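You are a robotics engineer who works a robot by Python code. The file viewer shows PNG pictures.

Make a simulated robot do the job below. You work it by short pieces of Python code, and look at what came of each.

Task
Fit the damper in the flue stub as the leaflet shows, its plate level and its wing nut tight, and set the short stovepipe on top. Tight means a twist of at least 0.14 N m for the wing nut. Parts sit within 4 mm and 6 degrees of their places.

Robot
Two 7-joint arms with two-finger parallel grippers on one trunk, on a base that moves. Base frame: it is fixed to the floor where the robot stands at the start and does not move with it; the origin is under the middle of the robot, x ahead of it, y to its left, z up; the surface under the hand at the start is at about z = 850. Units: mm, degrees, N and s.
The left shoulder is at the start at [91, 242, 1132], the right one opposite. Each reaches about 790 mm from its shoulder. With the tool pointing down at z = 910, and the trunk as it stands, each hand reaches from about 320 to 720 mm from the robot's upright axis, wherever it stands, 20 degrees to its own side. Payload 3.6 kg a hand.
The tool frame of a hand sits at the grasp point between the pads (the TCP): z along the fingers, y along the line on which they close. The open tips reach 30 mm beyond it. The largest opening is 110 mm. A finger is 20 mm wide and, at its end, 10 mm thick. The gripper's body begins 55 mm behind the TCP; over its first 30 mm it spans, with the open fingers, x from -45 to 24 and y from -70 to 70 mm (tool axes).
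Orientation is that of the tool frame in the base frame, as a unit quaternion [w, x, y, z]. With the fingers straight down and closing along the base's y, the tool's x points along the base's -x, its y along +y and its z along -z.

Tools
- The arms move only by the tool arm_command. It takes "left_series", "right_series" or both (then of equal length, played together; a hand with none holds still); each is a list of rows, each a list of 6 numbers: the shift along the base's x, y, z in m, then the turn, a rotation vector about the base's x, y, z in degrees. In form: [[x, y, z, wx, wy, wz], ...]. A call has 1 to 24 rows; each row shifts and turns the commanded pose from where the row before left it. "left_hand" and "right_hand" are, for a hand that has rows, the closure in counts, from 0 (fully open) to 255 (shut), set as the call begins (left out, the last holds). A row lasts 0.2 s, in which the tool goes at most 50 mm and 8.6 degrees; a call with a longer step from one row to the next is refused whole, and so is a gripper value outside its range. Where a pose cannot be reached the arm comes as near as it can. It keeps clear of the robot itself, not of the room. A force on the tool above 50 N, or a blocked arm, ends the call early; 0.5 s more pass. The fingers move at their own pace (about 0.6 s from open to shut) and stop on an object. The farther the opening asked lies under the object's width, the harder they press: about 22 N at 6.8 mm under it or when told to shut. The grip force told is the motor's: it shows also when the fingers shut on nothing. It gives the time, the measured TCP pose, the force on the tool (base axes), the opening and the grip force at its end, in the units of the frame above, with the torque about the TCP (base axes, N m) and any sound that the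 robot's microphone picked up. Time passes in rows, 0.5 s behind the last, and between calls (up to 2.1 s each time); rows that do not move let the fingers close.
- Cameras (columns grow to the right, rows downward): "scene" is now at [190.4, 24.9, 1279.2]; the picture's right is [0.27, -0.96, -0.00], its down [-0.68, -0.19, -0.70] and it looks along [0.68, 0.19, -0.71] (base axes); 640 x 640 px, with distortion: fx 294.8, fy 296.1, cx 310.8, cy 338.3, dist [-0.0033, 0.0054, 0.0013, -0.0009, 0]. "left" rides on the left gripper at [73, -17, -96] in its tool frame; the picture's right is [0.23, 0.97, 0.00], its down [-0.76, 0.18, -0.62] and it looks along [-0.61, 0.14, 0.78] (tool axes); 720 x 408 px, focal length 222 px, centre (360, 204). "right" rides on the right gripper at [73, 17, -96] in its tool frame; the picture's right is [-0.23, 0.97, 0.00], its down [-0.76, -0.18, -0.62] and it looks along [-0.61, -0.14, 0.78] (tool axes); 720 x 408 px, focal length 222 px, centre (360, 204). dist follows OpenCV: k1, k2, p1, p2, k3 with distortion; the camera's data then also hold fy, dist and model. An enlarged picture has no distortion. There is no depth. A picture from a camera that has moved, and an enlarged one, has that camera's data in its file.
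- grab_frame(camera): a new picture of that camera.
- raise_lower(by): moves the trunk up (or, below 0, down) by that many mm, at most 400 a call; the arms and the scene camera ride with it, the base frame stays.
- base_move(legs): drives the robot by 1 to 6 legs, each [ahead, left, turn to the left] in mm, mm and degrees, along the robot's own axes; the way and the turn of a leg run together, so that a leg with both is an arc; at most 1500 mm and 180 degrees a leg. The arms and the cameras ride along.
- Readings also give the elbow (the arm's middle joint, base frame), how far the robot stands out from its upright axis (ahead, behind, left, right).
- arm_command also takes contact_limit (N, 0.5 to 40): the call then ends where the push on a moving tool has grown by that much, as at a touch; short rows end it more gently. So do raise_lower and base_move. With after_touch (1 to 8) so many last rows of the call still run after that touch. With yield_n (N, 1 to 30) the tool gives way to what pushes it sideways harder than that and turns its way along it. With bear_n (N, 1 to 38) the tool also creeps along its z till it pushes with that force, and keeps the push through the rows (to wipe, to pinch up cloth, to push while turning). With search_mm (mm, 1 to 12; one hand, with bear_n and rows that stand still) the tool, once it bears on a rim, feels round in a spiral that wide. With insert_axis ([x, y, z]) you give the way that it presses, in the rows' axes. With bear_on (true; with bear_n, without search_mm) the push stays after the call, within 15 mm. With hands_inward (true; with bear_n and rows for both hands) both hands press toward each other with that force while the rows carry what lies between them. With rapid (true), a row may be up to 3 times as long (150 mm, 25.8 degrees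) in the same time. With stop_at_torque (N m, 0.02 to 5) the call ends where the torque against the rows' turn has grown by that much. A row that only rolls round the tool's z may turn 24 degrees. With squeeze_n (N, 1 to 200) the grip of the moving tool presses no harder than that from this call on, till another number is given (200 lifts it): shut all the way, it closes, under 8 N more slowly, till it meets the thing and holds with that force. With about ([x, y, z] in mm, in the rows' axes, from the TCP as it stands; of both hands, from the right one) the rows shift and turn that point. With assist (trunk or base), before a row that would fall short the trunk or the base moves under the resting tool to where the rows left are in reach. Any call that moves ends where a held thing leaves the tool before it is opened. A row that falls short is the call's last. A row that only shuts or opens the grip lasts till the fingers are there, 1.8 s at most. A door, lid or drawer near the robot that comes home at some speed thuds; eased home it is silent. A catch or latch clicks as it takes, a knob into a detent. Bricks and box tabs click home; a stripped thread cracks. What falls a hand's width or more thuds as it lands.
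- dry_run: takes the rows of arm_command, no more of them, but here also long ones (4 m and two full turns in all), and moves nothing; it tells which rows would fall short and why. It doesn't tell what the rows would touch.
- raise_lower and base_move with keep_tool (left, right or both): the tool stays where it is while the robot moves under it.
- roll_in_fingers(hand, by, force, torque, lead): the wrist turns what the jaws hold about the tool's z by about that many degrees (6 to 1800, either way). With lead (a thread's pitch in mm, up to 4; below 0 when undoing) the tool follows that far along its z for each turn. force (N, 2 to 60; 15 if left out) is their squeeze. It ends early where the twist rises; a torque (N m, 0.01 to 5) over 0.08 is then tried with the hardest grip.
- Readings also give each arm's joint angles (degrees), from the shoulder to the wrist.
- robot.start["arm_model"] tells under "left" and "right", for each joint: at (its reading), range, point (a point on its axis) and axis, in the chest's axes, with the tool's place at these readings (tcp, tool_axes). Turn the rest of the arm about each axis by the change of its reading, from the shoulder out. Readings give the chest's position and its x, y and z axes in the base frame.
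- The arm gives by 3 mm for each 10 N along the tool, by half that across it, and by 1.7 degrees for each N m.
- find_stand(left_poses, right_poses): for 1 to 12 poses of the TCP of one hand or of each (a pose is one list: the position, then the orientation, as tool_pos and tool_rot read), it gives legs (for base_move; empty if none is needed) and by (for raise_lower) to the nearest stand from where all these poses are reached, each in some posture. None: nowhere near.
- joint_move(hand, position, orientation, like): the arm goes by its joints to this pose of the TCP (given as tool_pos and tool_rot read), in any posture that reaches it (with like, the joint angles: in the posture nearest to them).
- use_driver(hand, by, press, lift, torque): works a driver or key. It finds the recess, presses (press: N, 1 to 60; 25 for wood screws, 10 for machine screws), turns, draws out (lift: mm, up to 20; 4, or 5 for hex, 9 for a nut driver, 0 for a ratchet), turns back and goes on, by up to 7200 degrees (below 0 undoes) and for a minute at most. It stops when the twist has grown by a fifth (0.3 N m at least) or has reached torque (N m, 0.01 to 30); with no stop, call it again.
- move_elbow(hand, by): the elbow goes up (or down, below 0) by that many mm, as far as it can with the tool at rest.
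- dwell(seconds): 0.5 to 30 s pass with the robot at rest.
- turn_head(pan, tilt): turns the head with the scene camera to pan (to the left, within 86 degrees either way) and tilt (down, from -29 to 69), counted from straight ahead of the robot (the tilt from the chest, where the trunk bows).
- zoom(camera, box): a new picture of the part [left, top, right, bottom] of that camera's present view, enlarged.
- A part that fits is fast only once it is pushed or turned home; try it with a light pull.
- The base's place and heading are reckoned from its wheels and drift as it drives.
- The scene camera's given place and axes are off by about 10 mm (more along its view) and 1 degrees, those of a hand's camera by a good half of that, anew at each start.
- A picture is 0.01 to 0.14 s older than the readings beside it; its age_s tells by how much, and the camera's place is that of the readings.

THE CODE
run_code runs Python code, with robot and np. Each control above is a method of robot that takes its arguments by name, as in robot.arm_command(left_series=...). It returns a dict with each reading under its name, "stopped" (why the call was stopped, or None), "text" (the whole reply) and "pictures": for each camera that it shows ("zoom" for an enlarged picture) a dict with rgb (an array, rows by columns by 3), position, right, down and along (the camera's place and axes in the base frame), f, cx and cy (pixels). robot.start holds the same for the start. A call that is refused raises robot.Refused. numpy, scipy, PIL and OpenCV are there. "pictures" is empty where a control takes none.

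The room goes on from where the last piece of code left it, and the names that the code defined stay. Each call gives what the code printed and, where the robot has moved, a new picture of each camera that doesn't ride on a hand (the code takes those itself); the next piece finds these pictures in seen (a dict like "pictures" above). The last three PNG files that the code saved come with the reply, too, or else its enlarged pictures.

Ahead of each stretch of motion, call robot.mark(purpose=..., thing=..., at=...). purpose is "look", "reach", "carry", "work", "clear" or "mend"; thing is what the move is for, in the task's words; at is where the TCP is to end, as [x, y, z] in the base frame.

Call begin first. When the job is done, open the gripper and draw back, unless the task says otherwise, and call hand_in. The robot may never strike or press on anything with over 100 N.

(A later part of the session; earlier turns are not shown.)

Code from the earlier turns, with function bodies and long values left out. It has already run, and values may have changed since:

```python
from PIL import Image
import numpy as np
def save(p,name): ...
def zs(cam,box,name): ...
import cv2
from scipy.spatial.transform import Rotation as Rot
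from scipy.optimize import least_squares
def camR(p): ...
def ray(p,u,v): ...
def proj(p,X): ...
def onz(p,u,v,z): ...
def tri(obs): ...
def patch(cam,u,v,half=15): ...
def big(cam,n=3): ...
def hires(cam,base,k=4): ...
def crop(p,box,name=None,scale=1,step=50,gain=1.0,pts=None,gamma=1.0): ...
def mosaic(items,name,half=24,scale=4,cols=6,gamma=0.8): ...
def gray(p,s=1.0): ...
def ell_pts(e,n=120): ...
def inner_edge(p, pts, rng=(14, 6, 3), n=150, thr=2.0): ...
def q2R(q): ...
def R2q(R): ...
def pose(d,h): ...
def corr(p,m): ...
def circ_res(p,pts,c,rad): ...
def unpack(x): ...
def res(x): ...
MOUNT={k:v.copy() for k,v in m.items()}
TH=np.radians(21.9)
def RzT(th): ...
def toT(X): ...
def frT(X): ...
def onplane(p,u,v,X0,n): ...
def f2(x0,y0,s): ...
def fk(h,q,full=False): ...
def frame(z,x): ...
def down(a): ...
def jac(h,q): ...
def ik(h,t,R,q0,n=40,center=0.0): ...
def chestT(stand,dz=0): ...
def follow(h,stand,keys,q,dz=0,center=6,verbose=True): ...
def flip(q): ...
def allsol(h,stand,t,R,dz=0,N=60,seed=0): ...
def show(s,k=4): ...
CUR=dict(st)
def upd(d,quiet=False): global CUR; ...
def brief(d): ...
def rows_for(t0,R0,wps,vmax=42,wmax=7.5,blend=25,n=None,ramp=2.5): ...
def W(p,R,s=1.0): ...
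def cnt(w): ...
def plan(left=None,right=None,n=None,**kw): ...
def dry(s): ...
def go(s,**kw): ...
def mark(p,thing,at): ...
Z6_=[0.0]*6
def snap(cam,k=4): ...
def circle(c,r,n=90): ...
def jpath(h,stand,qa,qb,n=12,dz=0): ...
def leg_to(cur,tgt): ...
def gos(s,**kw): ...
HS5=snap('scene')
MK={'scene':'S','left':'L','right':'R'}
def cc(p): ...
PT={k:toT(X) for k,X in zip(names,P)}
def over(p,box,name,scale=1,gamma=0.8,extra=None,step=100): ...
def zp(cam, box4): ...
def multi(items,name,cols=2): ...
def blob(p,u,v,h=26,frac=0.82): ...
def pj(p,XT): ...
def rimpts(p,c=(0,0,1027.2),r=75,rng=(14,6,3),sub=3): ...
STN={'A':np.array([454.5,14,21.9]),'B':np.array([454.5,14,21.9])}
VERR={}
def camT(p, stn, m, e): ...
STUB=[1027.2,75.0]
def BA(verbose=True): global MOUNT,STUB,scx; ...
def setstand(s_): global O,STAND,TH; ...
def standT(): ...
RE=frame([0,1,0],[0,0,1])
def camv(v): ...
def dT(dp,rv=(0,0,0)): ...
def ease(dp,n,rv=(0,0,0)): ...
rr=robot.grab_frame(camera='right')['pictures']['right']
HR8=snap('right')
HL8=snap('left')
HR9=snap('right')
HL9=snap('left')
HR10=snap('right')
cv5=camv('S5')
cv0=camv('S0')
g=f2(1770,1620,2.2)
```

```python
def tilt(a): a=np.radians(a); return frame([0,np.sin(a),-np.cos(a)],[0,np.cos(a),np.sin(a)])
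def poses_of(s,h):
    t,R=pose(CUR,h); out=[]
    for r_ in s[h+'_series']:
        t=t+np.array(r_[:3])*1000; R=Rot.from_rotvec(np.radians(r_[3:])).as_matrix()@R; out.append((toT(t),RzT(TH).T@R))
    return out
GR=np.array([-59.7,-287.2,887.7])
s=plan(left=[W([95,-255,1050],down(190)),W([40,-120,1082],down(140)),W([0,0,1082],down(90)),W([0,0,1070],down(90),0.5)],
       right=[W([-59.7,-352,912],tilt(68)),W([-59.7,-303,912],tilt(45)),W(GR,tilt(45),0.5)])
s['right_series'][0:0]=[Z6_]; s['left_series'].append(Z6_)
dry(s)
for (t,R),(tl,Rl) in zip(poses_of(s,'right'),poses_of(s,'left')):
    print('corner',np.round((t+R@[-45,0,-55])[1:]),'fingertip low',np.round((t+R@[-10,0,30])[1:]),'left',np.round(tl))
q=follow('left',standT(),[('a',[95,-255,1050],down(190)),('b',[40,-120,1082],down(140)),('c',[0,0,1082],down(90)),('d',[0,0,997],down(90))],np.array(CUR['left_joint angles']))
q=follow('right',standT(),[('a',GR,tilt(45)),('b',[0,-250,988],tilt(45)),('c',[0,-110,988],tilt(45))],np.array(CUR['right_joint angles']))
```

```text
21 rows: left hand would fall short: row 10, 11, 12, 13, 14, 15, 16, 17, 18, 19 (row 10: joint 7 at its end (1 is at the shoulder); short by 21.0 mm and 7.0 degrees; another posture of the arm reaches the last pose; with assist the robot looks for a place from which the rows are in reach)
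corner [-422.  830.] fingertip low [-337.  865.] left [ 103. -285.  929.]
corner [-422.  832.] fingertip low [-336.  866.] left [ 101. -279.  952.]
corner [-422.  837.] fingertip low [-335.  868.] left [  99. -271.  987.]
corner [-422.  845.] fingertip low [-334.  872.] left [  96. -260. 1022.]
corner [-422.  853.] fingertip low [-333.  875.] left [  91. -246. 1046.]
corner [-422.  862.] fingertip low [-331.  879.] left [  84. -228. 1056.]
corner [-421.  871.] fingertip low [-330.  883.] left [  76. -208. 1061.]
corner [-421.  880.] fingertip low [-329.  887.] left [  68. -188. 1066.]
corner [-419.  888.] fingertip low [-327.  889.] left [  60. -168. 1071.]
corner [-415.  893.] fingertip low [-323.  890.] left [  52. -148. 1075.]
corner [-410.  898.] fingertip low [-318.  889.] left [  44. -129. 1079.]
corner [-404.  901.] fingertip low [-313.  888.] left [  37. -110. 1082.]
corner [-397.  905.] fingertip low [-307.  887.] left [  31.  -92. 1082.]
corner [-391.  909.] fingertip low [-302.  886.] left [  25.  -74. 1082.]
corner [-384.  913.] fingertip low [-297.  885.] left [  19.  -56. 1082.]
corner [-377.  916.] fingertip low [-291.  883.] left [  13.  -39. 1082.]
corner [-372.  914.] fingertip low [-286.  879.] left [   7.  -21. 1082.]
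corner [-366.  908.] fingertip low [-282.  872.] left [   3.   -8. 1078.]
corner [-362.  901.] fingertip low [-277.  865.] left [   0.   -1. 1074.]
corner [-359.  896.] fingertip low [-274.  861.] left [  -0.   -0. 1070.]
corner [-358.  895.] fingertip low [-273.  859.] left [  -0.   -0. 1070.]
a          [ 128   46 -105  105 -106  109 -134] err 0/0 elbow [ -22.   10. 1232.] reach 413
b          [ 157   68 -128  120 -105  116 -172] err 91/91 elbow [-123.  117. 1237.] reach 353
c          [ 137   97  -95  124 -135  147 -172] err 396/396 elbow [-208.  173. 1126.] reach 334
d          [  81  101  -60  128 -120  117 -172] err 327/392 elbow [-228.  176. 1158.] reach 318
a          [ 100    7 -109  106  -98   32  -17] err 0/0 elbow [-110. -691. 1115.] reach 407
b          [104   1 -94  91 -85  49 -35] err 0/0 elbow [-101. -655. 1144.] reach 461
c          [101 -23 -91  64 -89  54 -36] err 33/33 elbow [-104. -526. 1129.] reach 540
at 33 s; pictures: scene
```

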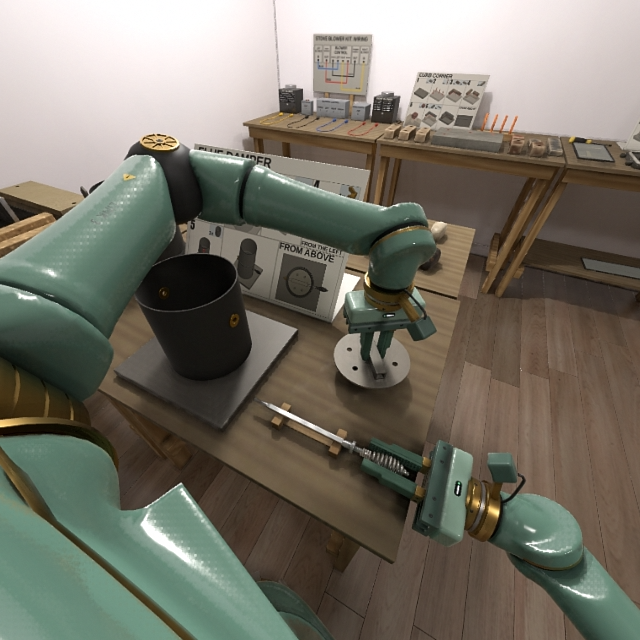

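```python
s=plan(left=[W([98,-262,1060],down(228)),W([45,-130,1078],down(250)),W([0,0,1078],down(270)),W([0,0,1072],down(270),0.5)],
       right=[W([-59.7,-352,912],tilt(68)),W([-59.7,-303,912],tilt(45)),W(GR,tilt(45),0.5)],vmax=38)
s['right_series'][0:0]=[Z6_]; s['left_series'].append(Z6_)
dry(s)
for (t,R),(tl,Rl) in zip(poses_of(s,'right'),poses_of(s,'left')):
    print('corner',np.round((t+R@[-45,0,-55])[1:]),'fingertip low',np.round((t+R@[-10,0,30])[1:]),'rcam',np.round(t+R@[85,17,-110]),'left',np.round(tl),'lcam',np.round(tl+Rl@[85,-17,-110]))
for q0 in ([100,7,-109,106,-98,32,-17],[60,10,-70,106,-98,32,-60]):
    q=follow('right',standT(),[('a',GR,tilt(45)),('b',[0,-250,988],tilt(45)),('c',[0,-142,988],tilt(45)),('d',[0,-225,973],RE),('d',[0,-135,973],RE)],np.array(q0,float))
```

```text
15 rows: every row is in reach
corner [-422.  830.] fingertip low [-337.  865.] rcam [ -44. -477.  960.] left [ 103. -286.  929.] lcam [  44. -349. 1039.]
corner [-422.  833.] fingertip low [-336.  867.] rcam [ -44. -474.  964.] left [ 102. -282.  951.] lcam [  45. -347. 1061.]
corner [-422.  841.] fingertip low [-335.  870.] rcam [ -44. -468.  974.] left [ 101. -275.  986.] lcam [  48. -344. 1096.]
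corner [-422.  853.] fingertip low [-333.  875.] rcam [ -43. -457.  990.] left [  99. -268. 1022.] lcam [  51. -340. 1132.]
corner [-422.  867.] fingertip low [-331.  881.] rcam [ -43. -445. 1006.] left [  94. -253. 1049.] lcam [  51. -328. 1159.]
corner [-420.  880.] fingertip low [-329.  886.] rcam [ -43. -432. 1021.] left [  84. -226. 1064.] lcam [  47. -305. 1174.]
corner [-416.  891.] fingertip low [-324.  889.] rcam [ -43. -415. 1032.] left [  70. -192. 1070.] lcam [  42. -274. 1180.]
corner [-409.  898.] fingertip low [-317.  889.] rcam [ -43. -396. 1039.] left [  56. -157. 1074.] lcam [  36. -242. 1184.]
corner [-399.  904.] fingertip low [-309.  887.] rcam [ -43. -374. 1043.] left [  43. -122. 1077.] lcam [  31. -208. 1187.]
corner [-389.  910.] fingertip low [-300.  886.] rcam [ -43. -352. 1047.] left [  30.  -87. 1078.] lcam [  27. -173. 1188.]
corner [-379.  914.] fingertip low [-292.  883.] rcam [ -43. -333. 1047.] left [  18.  -51. 1078.] lcam [  23. -138. 1188.]
corner [-370.  911.] fingertip low [-285.  877.] rcam [ -43. -318. 1043.] left [   7.  -21. 1076.] lcam [  19. -107. 1186.]
corner [-363.  903.] fingertip low [-279.  868.] rcam [ -43. -310. 1034.] left [   1.   -4. 1074.] lcam [  17.  -89. 1184.]
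corner [-359.  897.] fingertip low [-275.  862.] rcam [ -43. -306. 1028.] left [  -0.   -0. 1072.] lcam [  17.  -85. 1182.]
corner [-358.  895.] fingertip low [-273.  859.] rcam [ -43. -305. 1026.] left [  -0.   -0. 1072.] lcam [  17.  -85. 1182.]
a          [  96    8 -106  106 -102   36  -19] err 0/0 elbow [-113. -696. 1097.] reach 407
b          [102   1 -93  91 -88  52 -35] err 0/0 elbow [-101. -655. 1135.] reach 461
c          [101 -19 -91  72 -90  53 -34] err 0/0 elbow [ -99. -548. 1129.] reach 520
d          [ 61   2 -70  87 -70  39 -79] err 0/0 elbow [-170. -647.  936.] reach 476
d          [ 63 -12 -75  73 -67  34 -82] err 0/0 elbow [-154. -569.  952.] reach 517
a          [  81   11  -91  106 -116   55  -27] err 0/0 elbow [-133. -702. 1025.] reach 407
b          [  94    1  -84   91 -100   61  -36] err 0/0 elbow [-102. -654. 1097.] reach 461
c          [ 97 -19 -87  72 -97  58 -35] err 0/0 elbow [-100. -548. 1112.] reach 520
d          [ 59   2 -69  87 -73  41 -79] err 0/0 elbow [-173. -643.  931.] reach 476
d          [ 62 -12 -74  73 -69  35 -81] err 0/0 elbow [-156. -567.  950.] reach 517
at 33 s; pictures: scene
```

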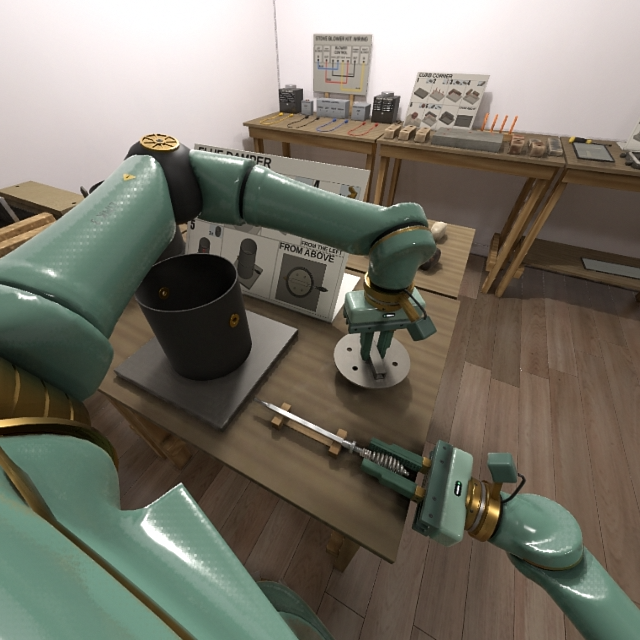

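```python
mark('carry','damper plate',frT([0,0,1072]))
d=gos(s,right_hand=cnt(38))
HL11=snap('left'); HR11=snap('right'); HS11=snap('scene')
over(HL11,[0,0,2880,1300],'a.png',0.5); over(HR11,[0,0,2880,1300],'b.png',0.5); over(HS11,[300,300,2100,2100],'c.png',0.7)
```

```text
t 36.8 stop None
 l T[   0.7   -2.6 1070.6] z[-0. -0. -1.] x[-0. -1.  0.] F[-0.5 -0.4 -5. ] M[-0.   -0.01 -0.04] w17.8 g21.9 q[ 149   94 -109  123 -143  157 -110]
 r T[ -58.1 -288.1  886.4] z[-0.    0.7  -0.71] x[-0.    0.71  0.7 ] F[-1.1 -0.5 -0.5] M[-0.02  0.04 -0.03] w37.9 g0.1 q[ 105    5 -114  106  -91   25  -17] ["left joints allow a turn about the tool's z of: [60.0, -280.0]", "right joints allow a turn about the tool's z of: [240.0, -150.0]"]
at 37 s; pictures: scene, a.png, b.png, c.png
```

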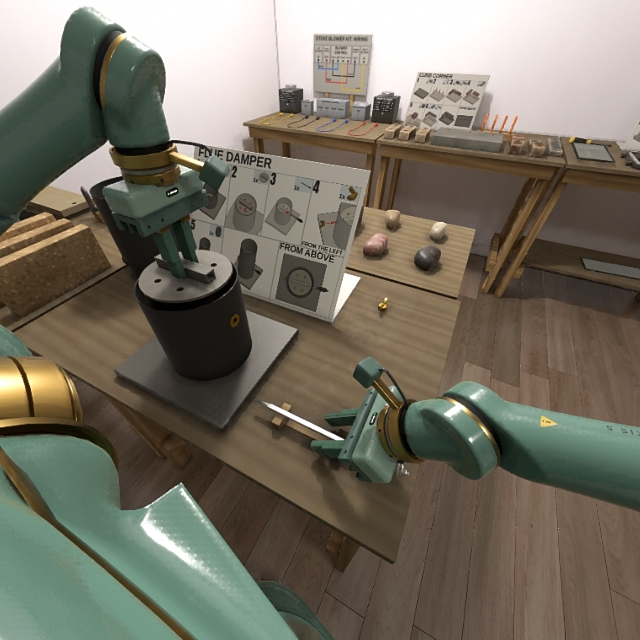

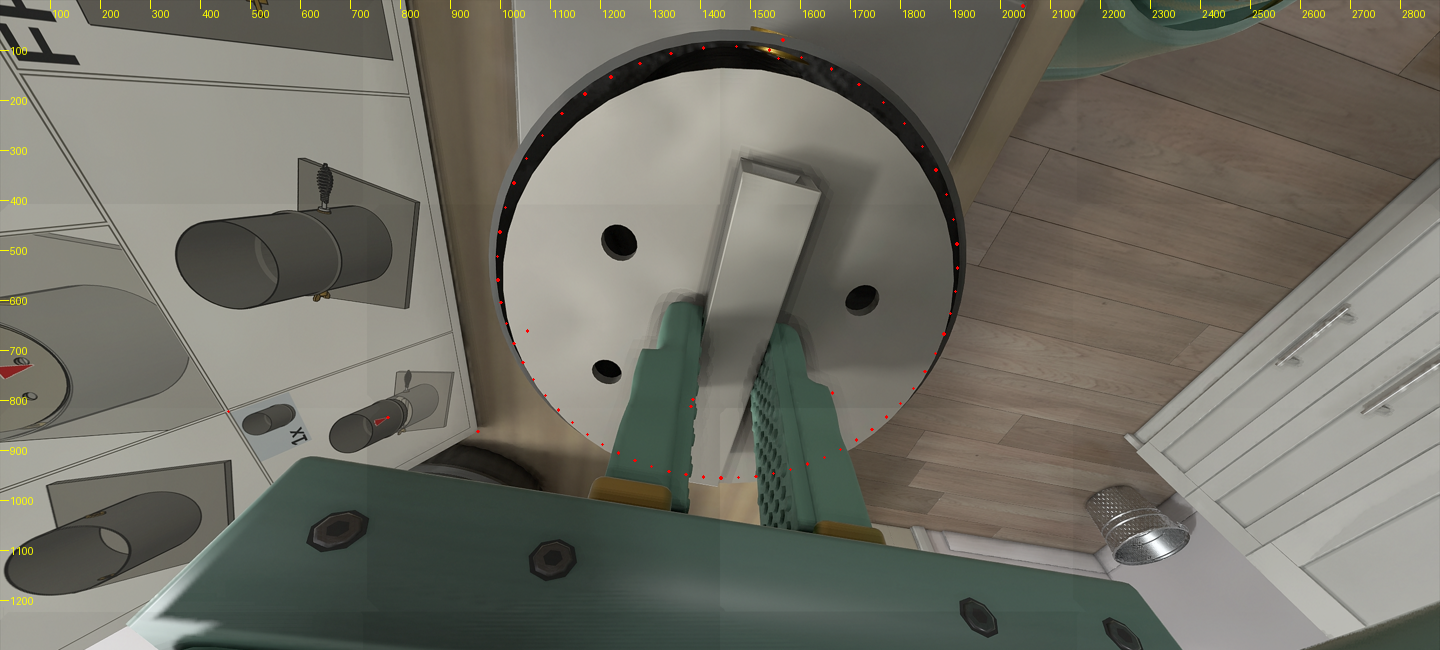

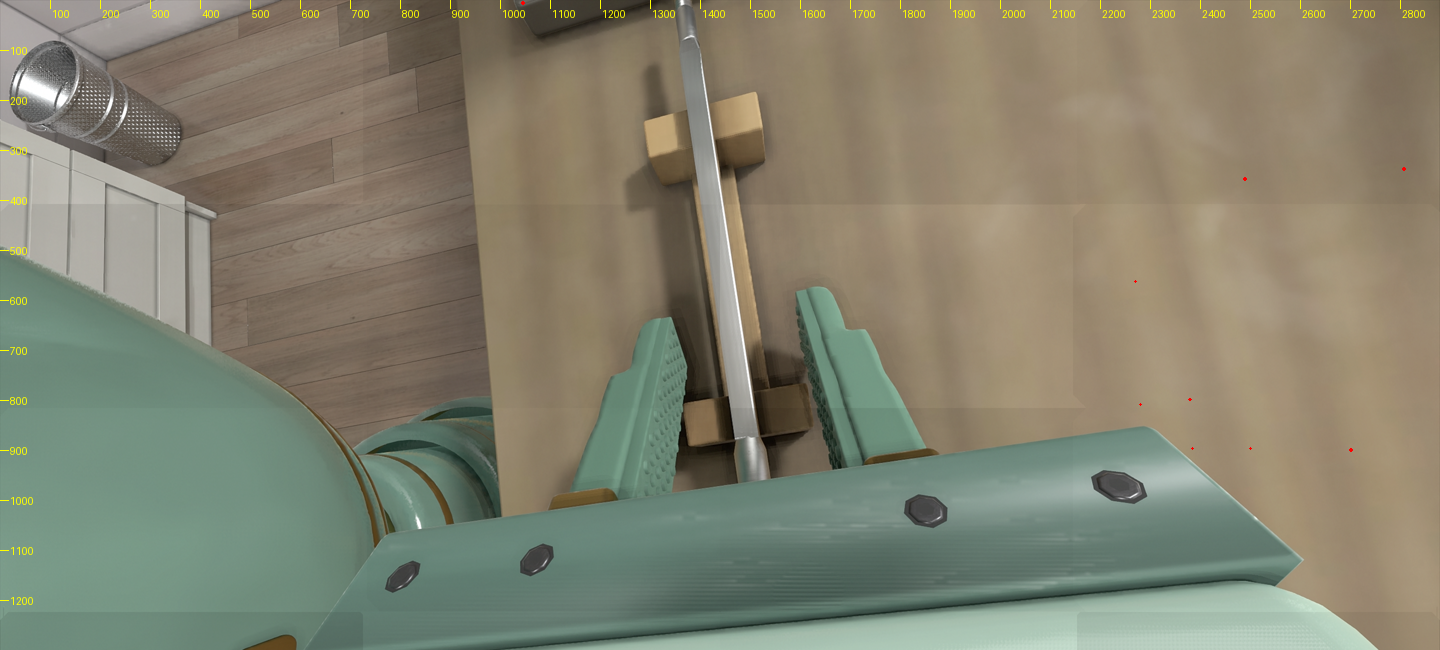

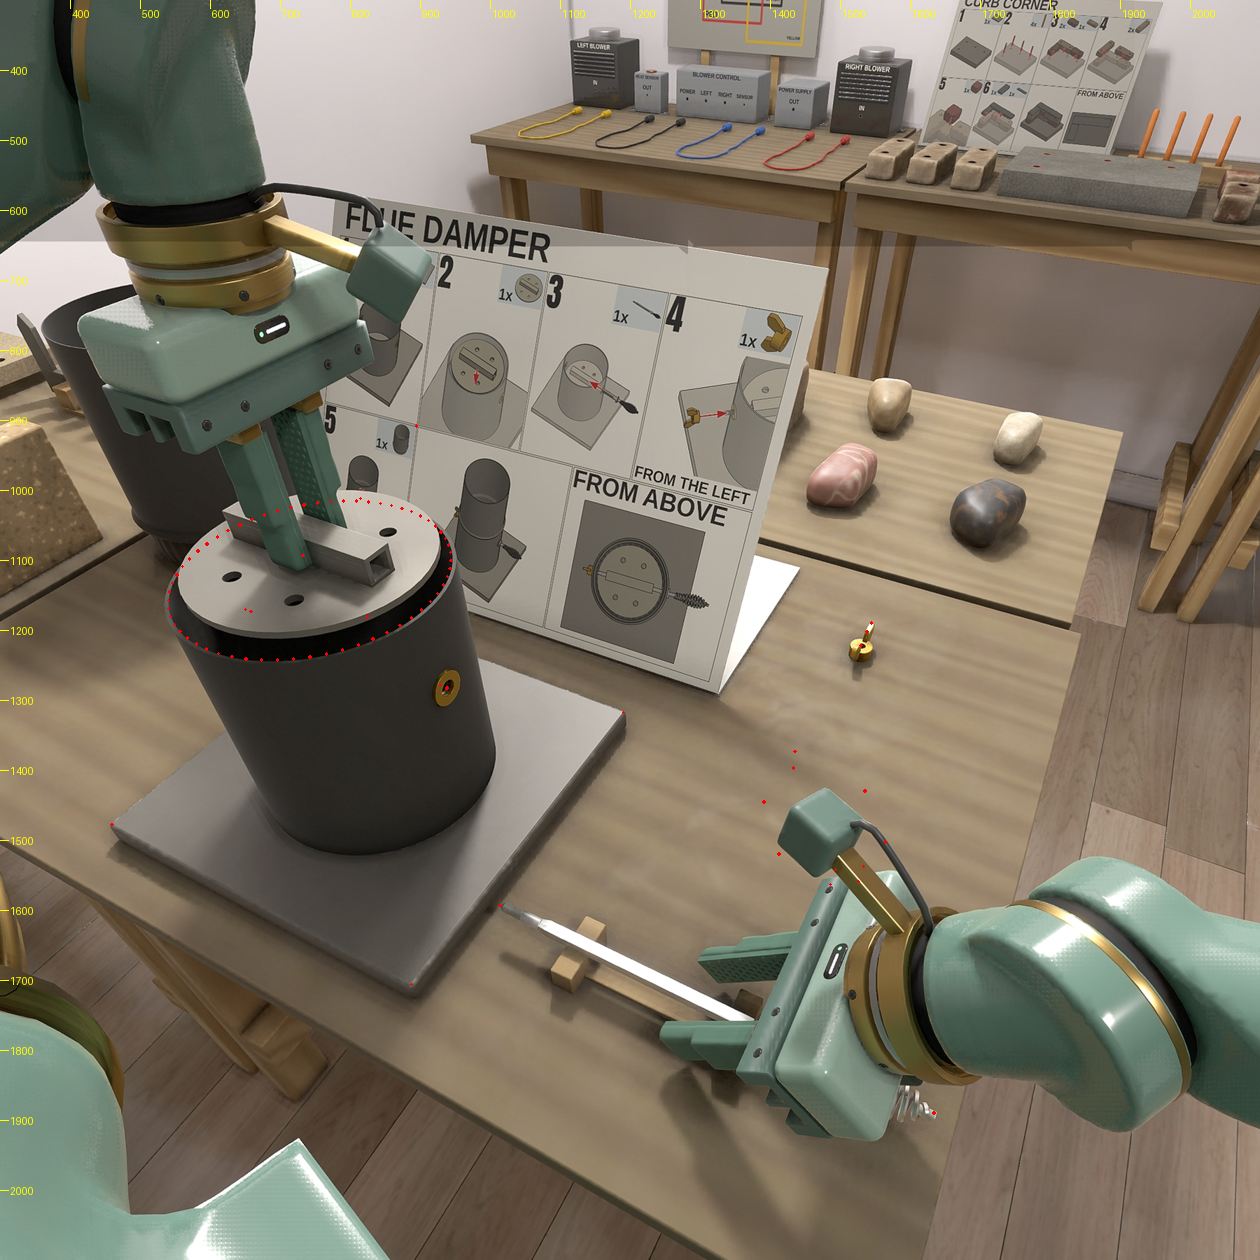

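```python
pc=np.mean([PT[k] for k in ('h1','h2','h3','h4')],0); dd=(PT['h1']-PT['h2']+PT['h3']-PT['h4']); ang=np.degrees(np.arctan2(dd[1],dd[0]))
Rp0=RzT(np.radians(180+ang))
PL={k:(PT[k]-pc)@Rp0 for k in ('h1','h2','h3','h4','nTL','nTR','nBL','nBR','fTL','fBL')}
print(pc,PL)
def camP(p,e=np.zeros(6)): return camT(p,STN[STAND],MOUNT[MK[p['cam']]],e)
tl,Rl=pose(CUR,'left'); X0=toT(tl)-[0,0,31]; Rg=RzT(np.radians(270))
items=[]
for k in PL:
    uv=proj(camP(HS11),X0+Rg@PL[k])[0]; items.append((k,HS11,*np.round(uv)))
mosaic(items,'a.png',half=24,scale=6,cols=5)
rl=rimpts(HL11,(0,0,STUB[0]),STUB[1],rng=(16,6,3),sub=1)
crop(HL11,[950,0,1980,1000],'b.png',1.3,100,pts=rl,gamma=0.7)
```

```text
[ 103.21 -287.81  854.71] {'h1': array([-22.02, -35.97,   0.  ]), 'h2': array([ 21.97, -35.98,  -0.01]), 'h3': array([-22.01,  35.97,  -0.  ]), 'h4': array([22.06, 35.98,  0.01]), 'nTL': array([50.02, -8.89, 17.06]), 'nTR': array([49.86,  8.96, 16.97]), 'nBL': array([49.65, -9.27,  0.1 ]), 'nBR': array([49.88,  8.97,  0.16]), 'fTL': array([-49.87,  -9.03,  17.16]), 'fBL': array([-50.24,  -7.97,  -0.3 ])}
at 37 s; pictures: a.png, b.png
```

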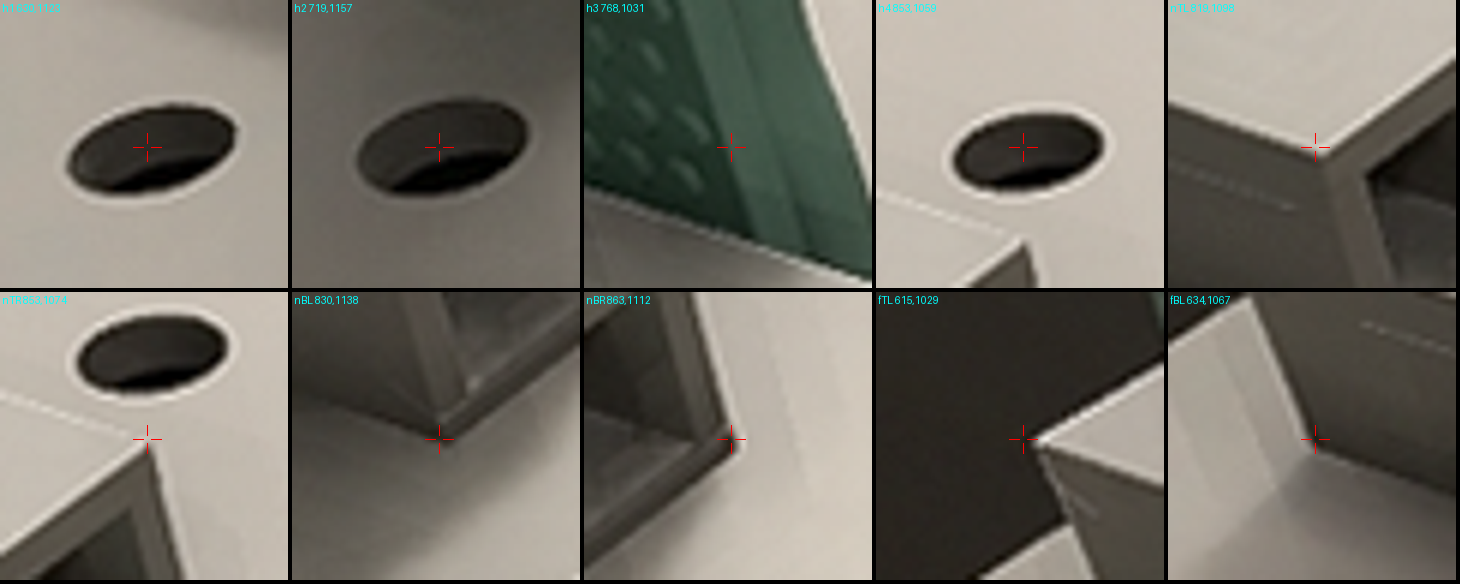

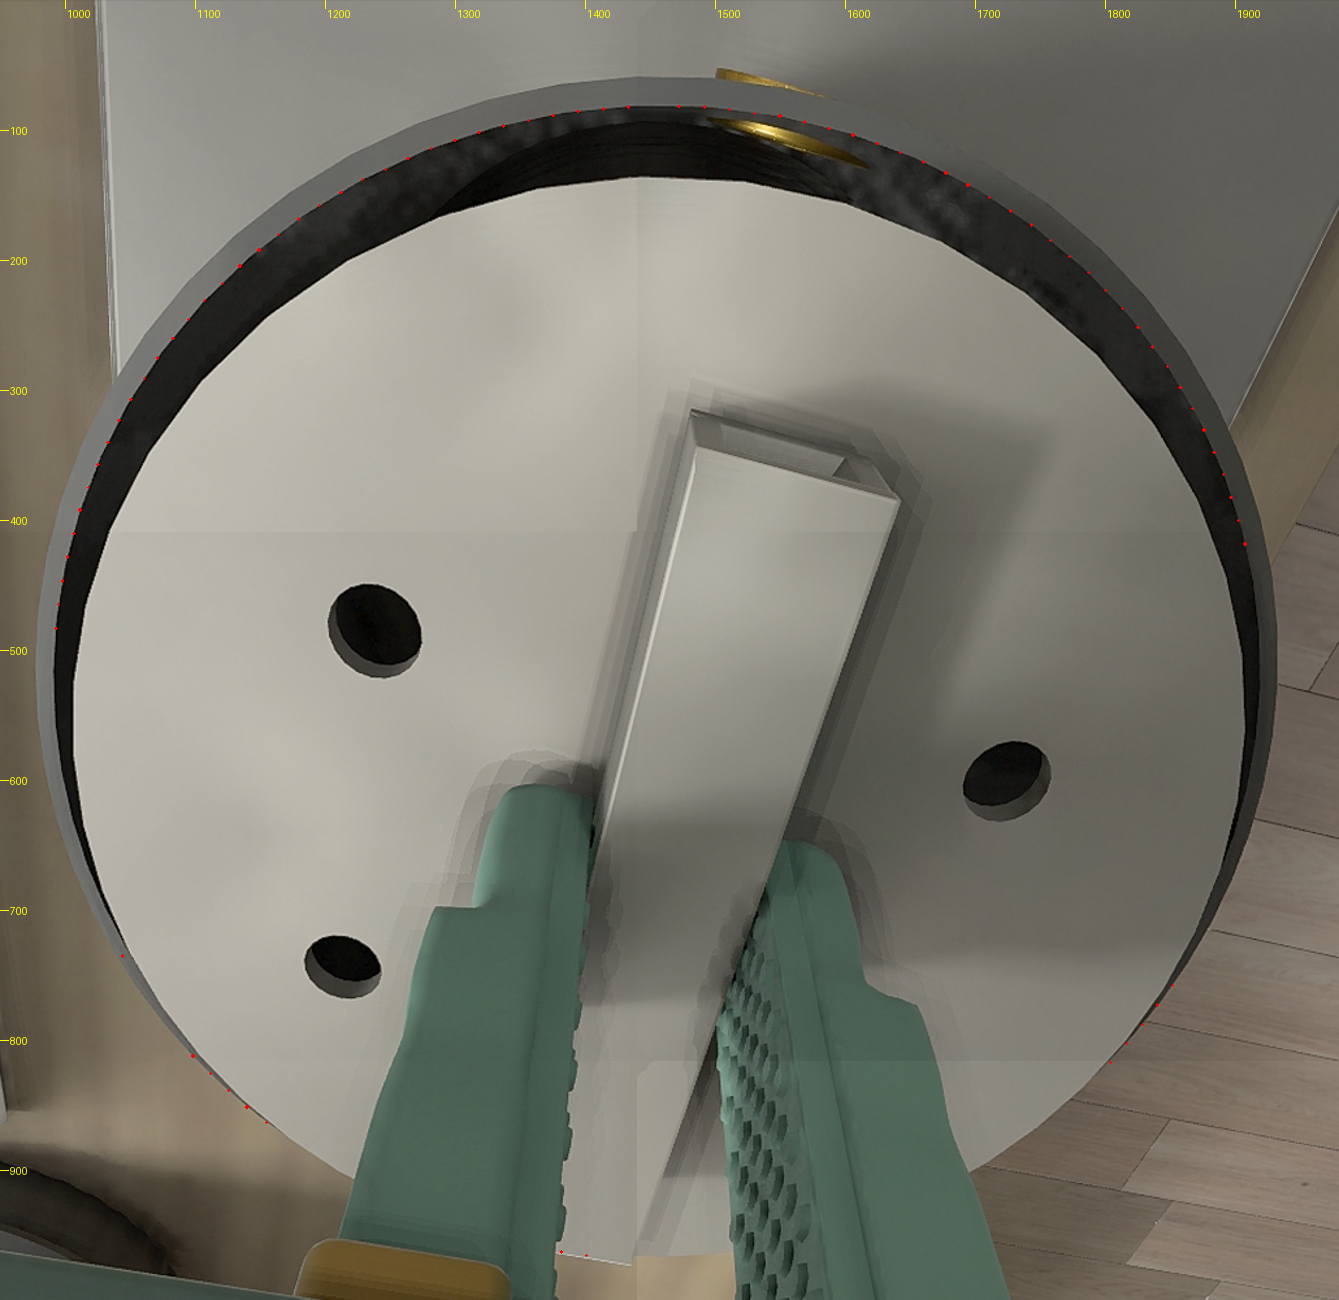

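```python
PL={'h1':[-22,-36,0],'h2':[22,-36,0],'h3':[-22,36,0],'h4':[22,36,0],'nTL':[50,-9,17],'nTR':[50,9,17],'nBL':[50,-9,0],'nBR':[50,9,0],'fTL':[-50,-9,17],'fBL':[-50,-9,0]}
G={k:np.array([u,v]) for k,_,u,v in items}
off={'h1':(4,2),'h2':(3,1),'h4':(5,4),'nTL':(5,10),'nTR':(2,2),'nBL':(5,4),'nBR':(3,3),'fTL':(9,3),'fBL':(0,6)}
oS={k:G[k]+np.array(o)/6 for k,o in off.items()}
oL={'h4':blob(HL11,1238,485,60,0.8),'h2':blob(HL11,1724,600,60,0.75),'h3':blob(HL11,1213,743,45,0.8),'nBR':(950+690/1.3-.5,409/1.3-.5),'nTR':(950+696/1.3-.5,447/1.3-.5),'nTL':(950+901/1.3-.5,499/1.3-.5),'fTL':(950+632/1.3-.5,1265/1.3-.5)}
print(oL)
rl=rl[rl[:,1]<560]
def fitplate(oS,oL,rl,pS,pL,X0,eS0):
    def f(x):
        R=cv2.Rodrigues(np.radians(x[3:6]))[0]@Rg; out=[]
        cs=camP(pS,eS0+x[12:18]); cl=camP(pL,x[6:12])
        for o,c in ((oS,cs),(oL,cl)):
            if o: out.append((proj(c,[x[:3]+R@np.array(PL[k]) for k in o])-np.array(list(o.values()))).ravel())
        out.append(circ_res(cl,rl,[0,0,STUB[0]],STUB[1])/0.25)
        out+= [x[3:6]/0.4,x[6:9]/1.0,x[9:12]/0.15,x[12:15]/0.15,x[15:18]/0.02]
        return np.concatenate(out)
    so=least_squares(f,np.r_[X0,np.zeros(15)]); print('plate',so.x[:6],'lcam',so.x[6:12],'rms',np.sqrt((so.fun**2).mean()),so.fun[:32]); return so.x
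print(HS11['position']-HS5['position'],(camR(HS11)-camR(HS5))*1000)
print('bush in S11 vs S5',np.abs(HS11['rgb'][1240:1330,890:980].astype(int)-HS5['rgb'][1240:1330,890:980]).mean(), cv2.phaseCorrelate(gray({'rgb':HS11['rgb'][1230:1330,890:990]}),gray({'rgb':HS5['rgb'][1230:1330,890:990]})))
xp=fitplate(oS,oL,rl,HS5,HL11,X0,VERR['S5'])
```

```text
{'h4': (1237.948181486437, 484.8919839435592), 'h2': (1723.993382961125, 600.4298490488006), 'h3': (1213.3385347005499, 743.3759102392629), 'nBR': (1480.2692307692307, 314.1153846153846), 'nTR': (1484.8846153846152, 343.3461538461538), 'nTL': (1642.576923076923, 383.3461538461538), 'fTL': (1435.6538461538462, 972.5769230769231)}
[0.2 0.7 0. ] [[ 0.1  0.1  0.2]
 [-0.1 -0.5  0.4]
 [-0.2 -0.4 -0.4]]
bush in S11 vs S5 2.3581481481481483 ((-0.5505044305959501, -0.34194091286177297), 0.8966257122039795)
plate [   0.56   -2.44 1039.23   -0.08    0.14   -0.11] lcam [-0.31  0.59 -0.27  0.02  0.07 -0.06] rms 0.32906387776747 [ 0.08  0.29  0.12 -0.11 -0.41 -0.24 -0.34 -0.38 -0.03 -0.11  0.62  0.24  0.53  1.04 -0.08  0.15 -1.05  0.39 -0.18  0.81 -0.23  0.15  0.17  0.4
  0.24 -1.18  0.06 -1.12 -0.08  1.32 -0.49 -0.06]
at 37 s; pictures: none, as the robot has not moved
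```

```python
mark('reach','spindle',frT(GR))
d=upd(robot.arm_command(right_series=[Z6_]*2,right_hand=255))
HR12=snap('right')
tr,Rr=pose(CUR,'right'); trT=toT(tr)
DR=np.array([58.6,47,100.0])
rowsR=rows_for(np.zeros(3),np.eye(3),[(RzT(TH)@np.array([0,0,35.]),np.eye(3),0.6),(RzT(TH)@np.array([52,25,97.]),np.eye(3)),(RzT(TH)@DR,np.eye(3),0.6)],vmax=30)
rowsL=rows_for(np.zeros(3),np.eye(3),[(RzT(TH)@np.array([-0.56,2.44,-8]),np.eye(3),0.5),(RzT(TH)@np.array([-0.56,2.44,-74.35]),np.eye(3))],vmax=30,n=len(rowsR))
s={'left_series':rowsL,'right_series':rowsR}
mark('carry','damper plate and spindle',frT(trT+DR))
d=gos(s)
HR13=snap('right'); HS13=snap('scene'); HL13=snap('left')
multi([(HR12,[1200,0,1750,1000],1,100,0.8),(HR13,[1200,0,1750,1000],1,100,0.8)],'a.png')
over(HS13,[600,900,1500,1600],'b.png',1.6); over(HL13,[900,0,2000,1100],'c.png',1.1,gamma=0.6)
```

```text
t 37.6 stop None
 l T[   0.7   -2.6 1070.7] z[-0.01 -0.   -1.  ] x[-0. -1.  0.] F[-0.7 -0.2 -6.1] M[0.02 0.01 0.  ] w17.8 g22.0 q[ 149   94 -109  123 -143  157 -110]
 r T[ -58.1 -288.3  886.8] z[-0.    0.7  -0.71] x[-0.    0.71  0.7 ] F[-0.3  0.8  0.5] M[0.01 0.03 0.  ] w6.3 g22.4 q[ 106    5 -114  106  -91   25  -17] ["right joints allow a turn about the tool's z of: [240.0, -150.0]"]
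t 39.9 stop None
 l T[  0.3   1.1 997.1] z[-0.01 -0.   -1.  ] x[-0. -1.  0.] F[ 1.1  0.5 -5.7] M[ 0.03 -0.04  0.02] w17.8 g21.9 q[ 146  100 -118  127 -138  137  -98]
 r T[  -0.5 -242.   988.3] z[-0.    0.7  -0.71] x[-0.    0.71  0.7 ] F[ 0.1 -1.  -2.5] M[-0.02 -0.01  0.03] w6.3 g21.8 q[ 110   -2 -100   90  -76   44  -36] ["left joints allow a turn about the tool's z of: [80.0, -280.0]", "right joints allow a turn about the tool's z of: [290.0, -130.0]"]
at 40 s; pictures: scene, a.png, b.png, c.png
```

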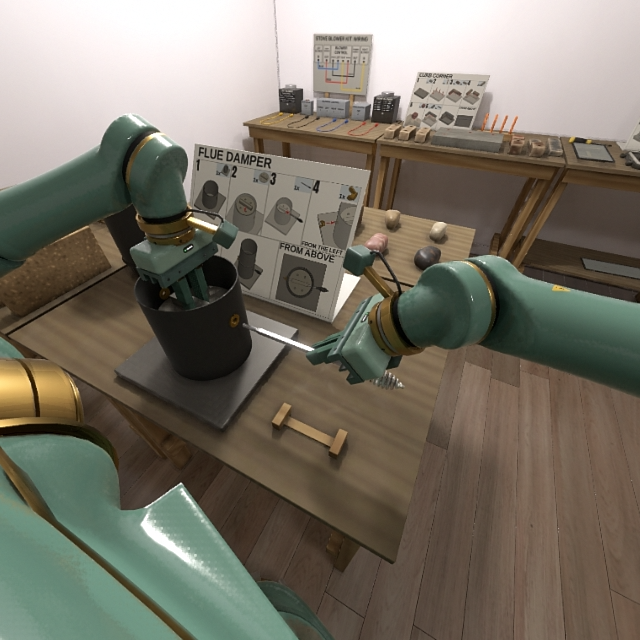

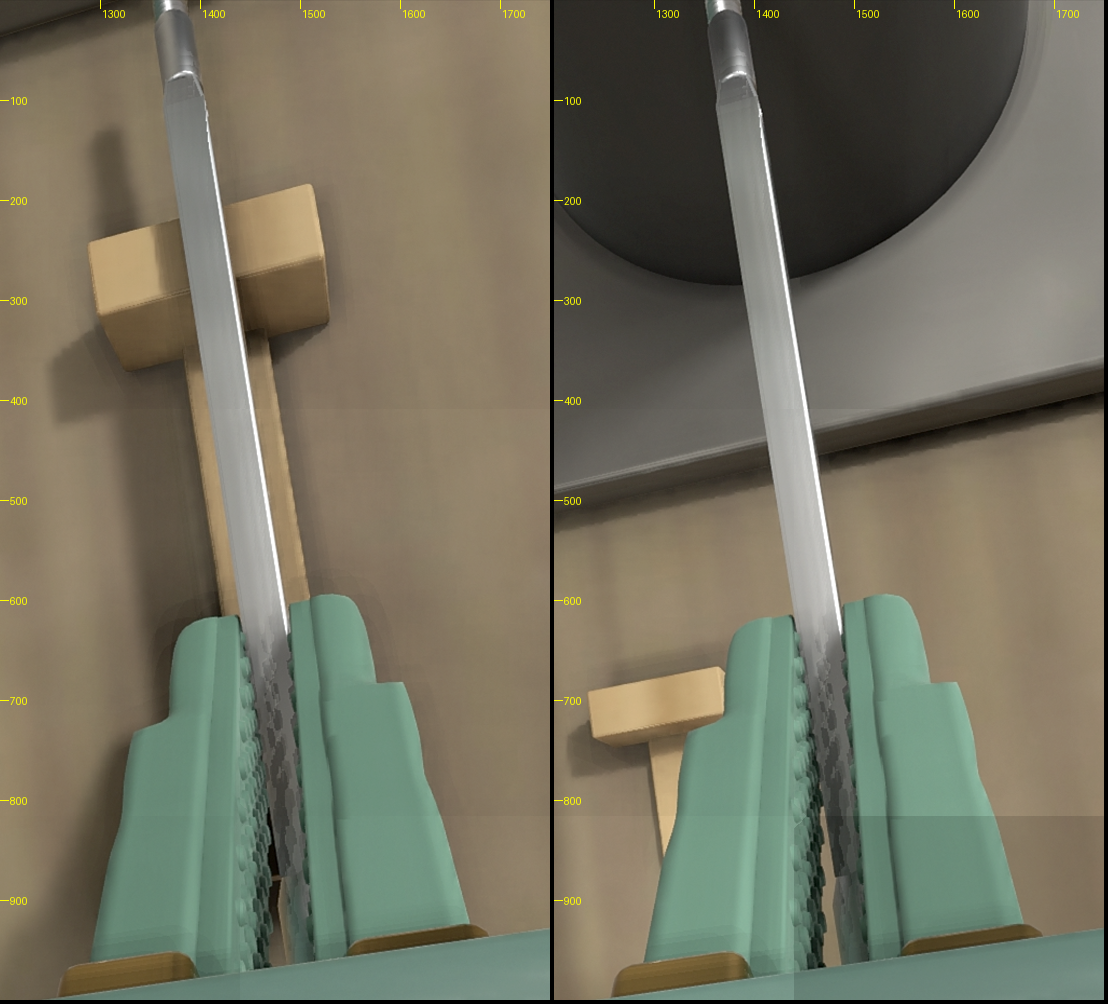

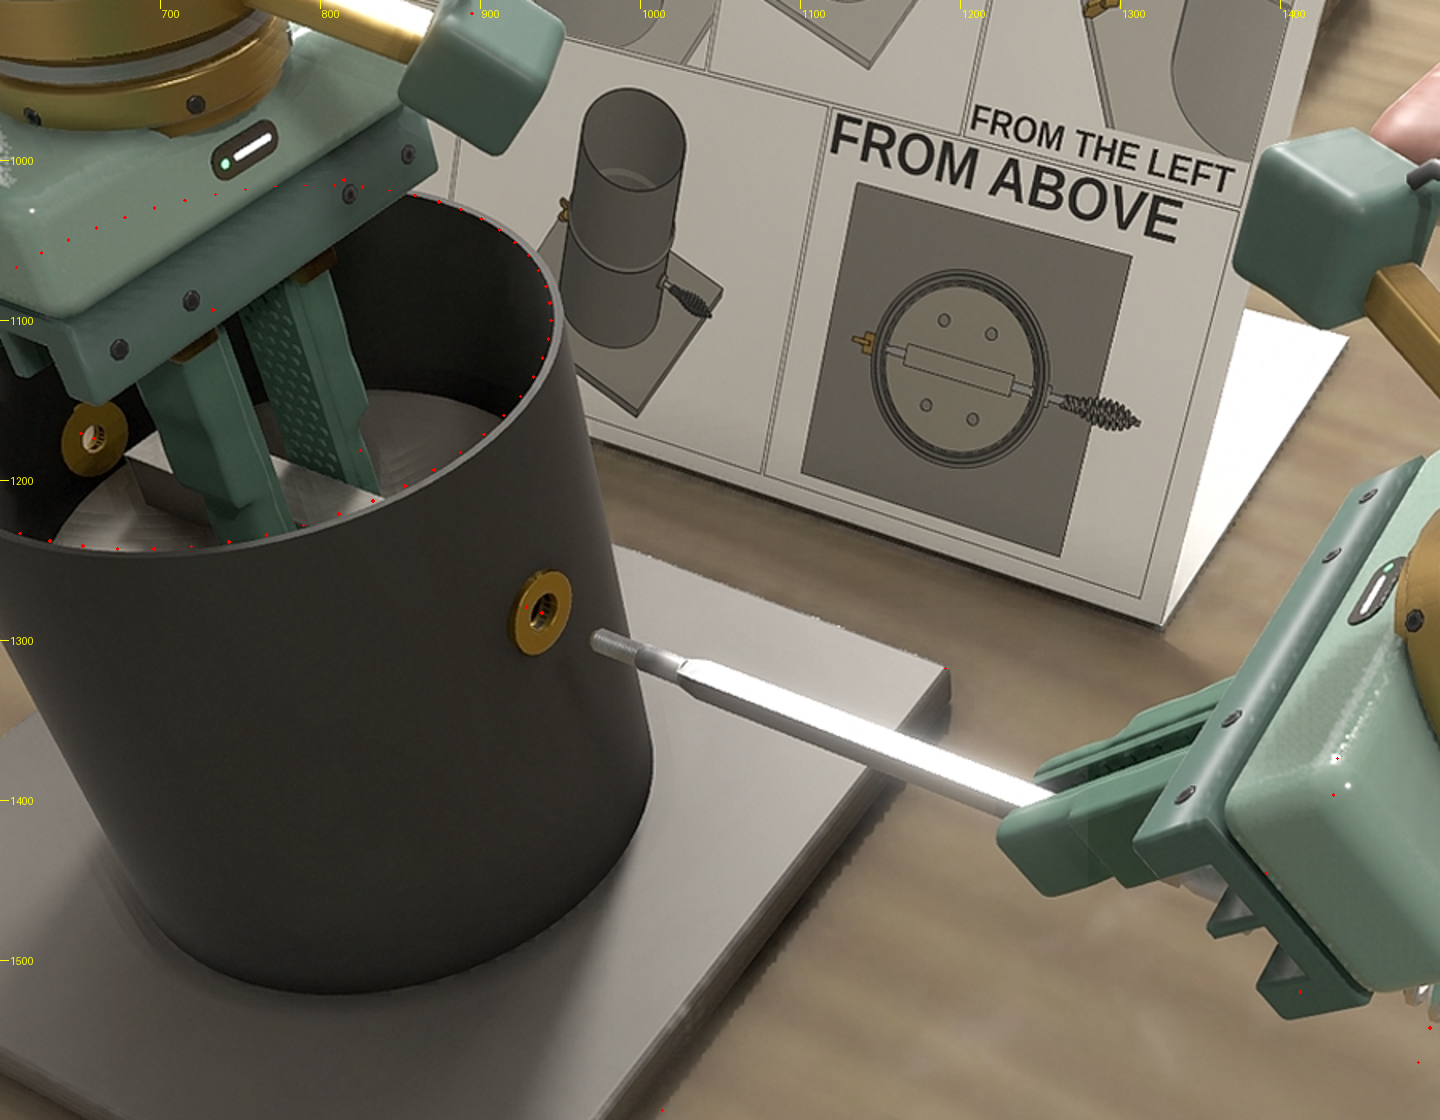

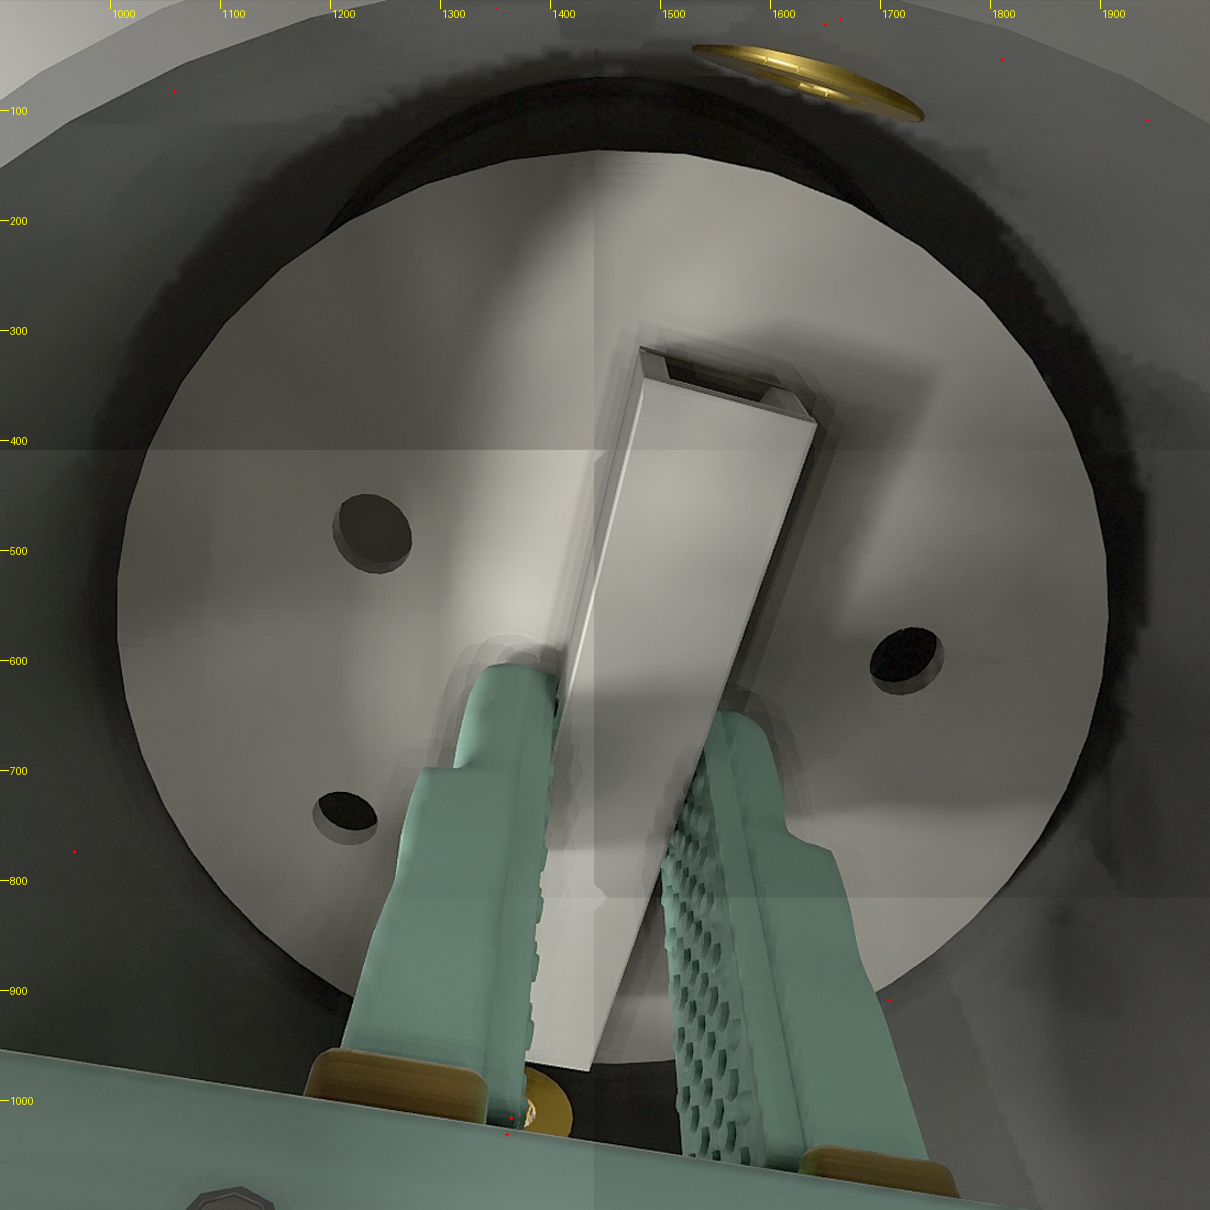

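```python
ZB=PT['bRin'][2]
def overT(p,c,box,name,X,scale=1,gamma=0.8,step=50):
    X=np.array(X,float); X=X[((X-c['position'])@c['along'])>5]; return crop(p,box,name,scale,step,pts=proj(c,X),gamma=gamma)
def vcirc(v,r,n=36,c=(0,None)):
    t=np.linspace(0,2*np.pi,n,endpoint=False); return np.c_[c[0]+r*np.cos(t),0*t+v,(c[1] or ZB)+r*np.sin(t)]
cs=camP(HS5,VERR['S5'])
axis=np.c_[np.zeros(40),np.linspace(-220,-80,40),np.full(40,ZB)]
Xp=[np.array([0,0,ZB-8])+Rg@np.array(PL[k]) for k in PL]
im1=overT(HS13,cs,[900,1240,1280,1430],None,np.r_[axis,vcirc(-79.3,12)],3.7)
im2=overT(HS13,cs,[620,1120,1000,1260],None,np.r_[Xp,vcirc(74.4,12),circle([0,0,ZB-8],67.5)],3.7,gamma=0.6)
M=Image.new('RGB',(im1.width,im1.height+im2.height)); M.paste(im1,(0,0)); M.paste(im2,(0,im1.height)); M.save('a.png')
cr=camP(HR13)
overT(HR13,cr,[900,0,2000,700],'b.png',np.r_[axis,circle([0,0,866],77.5,120)],1.3,gamma=0.7)
overT(HL13,camP(HL13),[0,0,2880,1200],'c.png',np.r_[Xp,vcirc(-74.4,12),vcirc(74.4,12),circle([0,0,STUB[0]],STUB[1],120)],0.5,gamma=0.6,step=200)
```

```text
at 40 s; pictures: a.png, b.png, c.png
```

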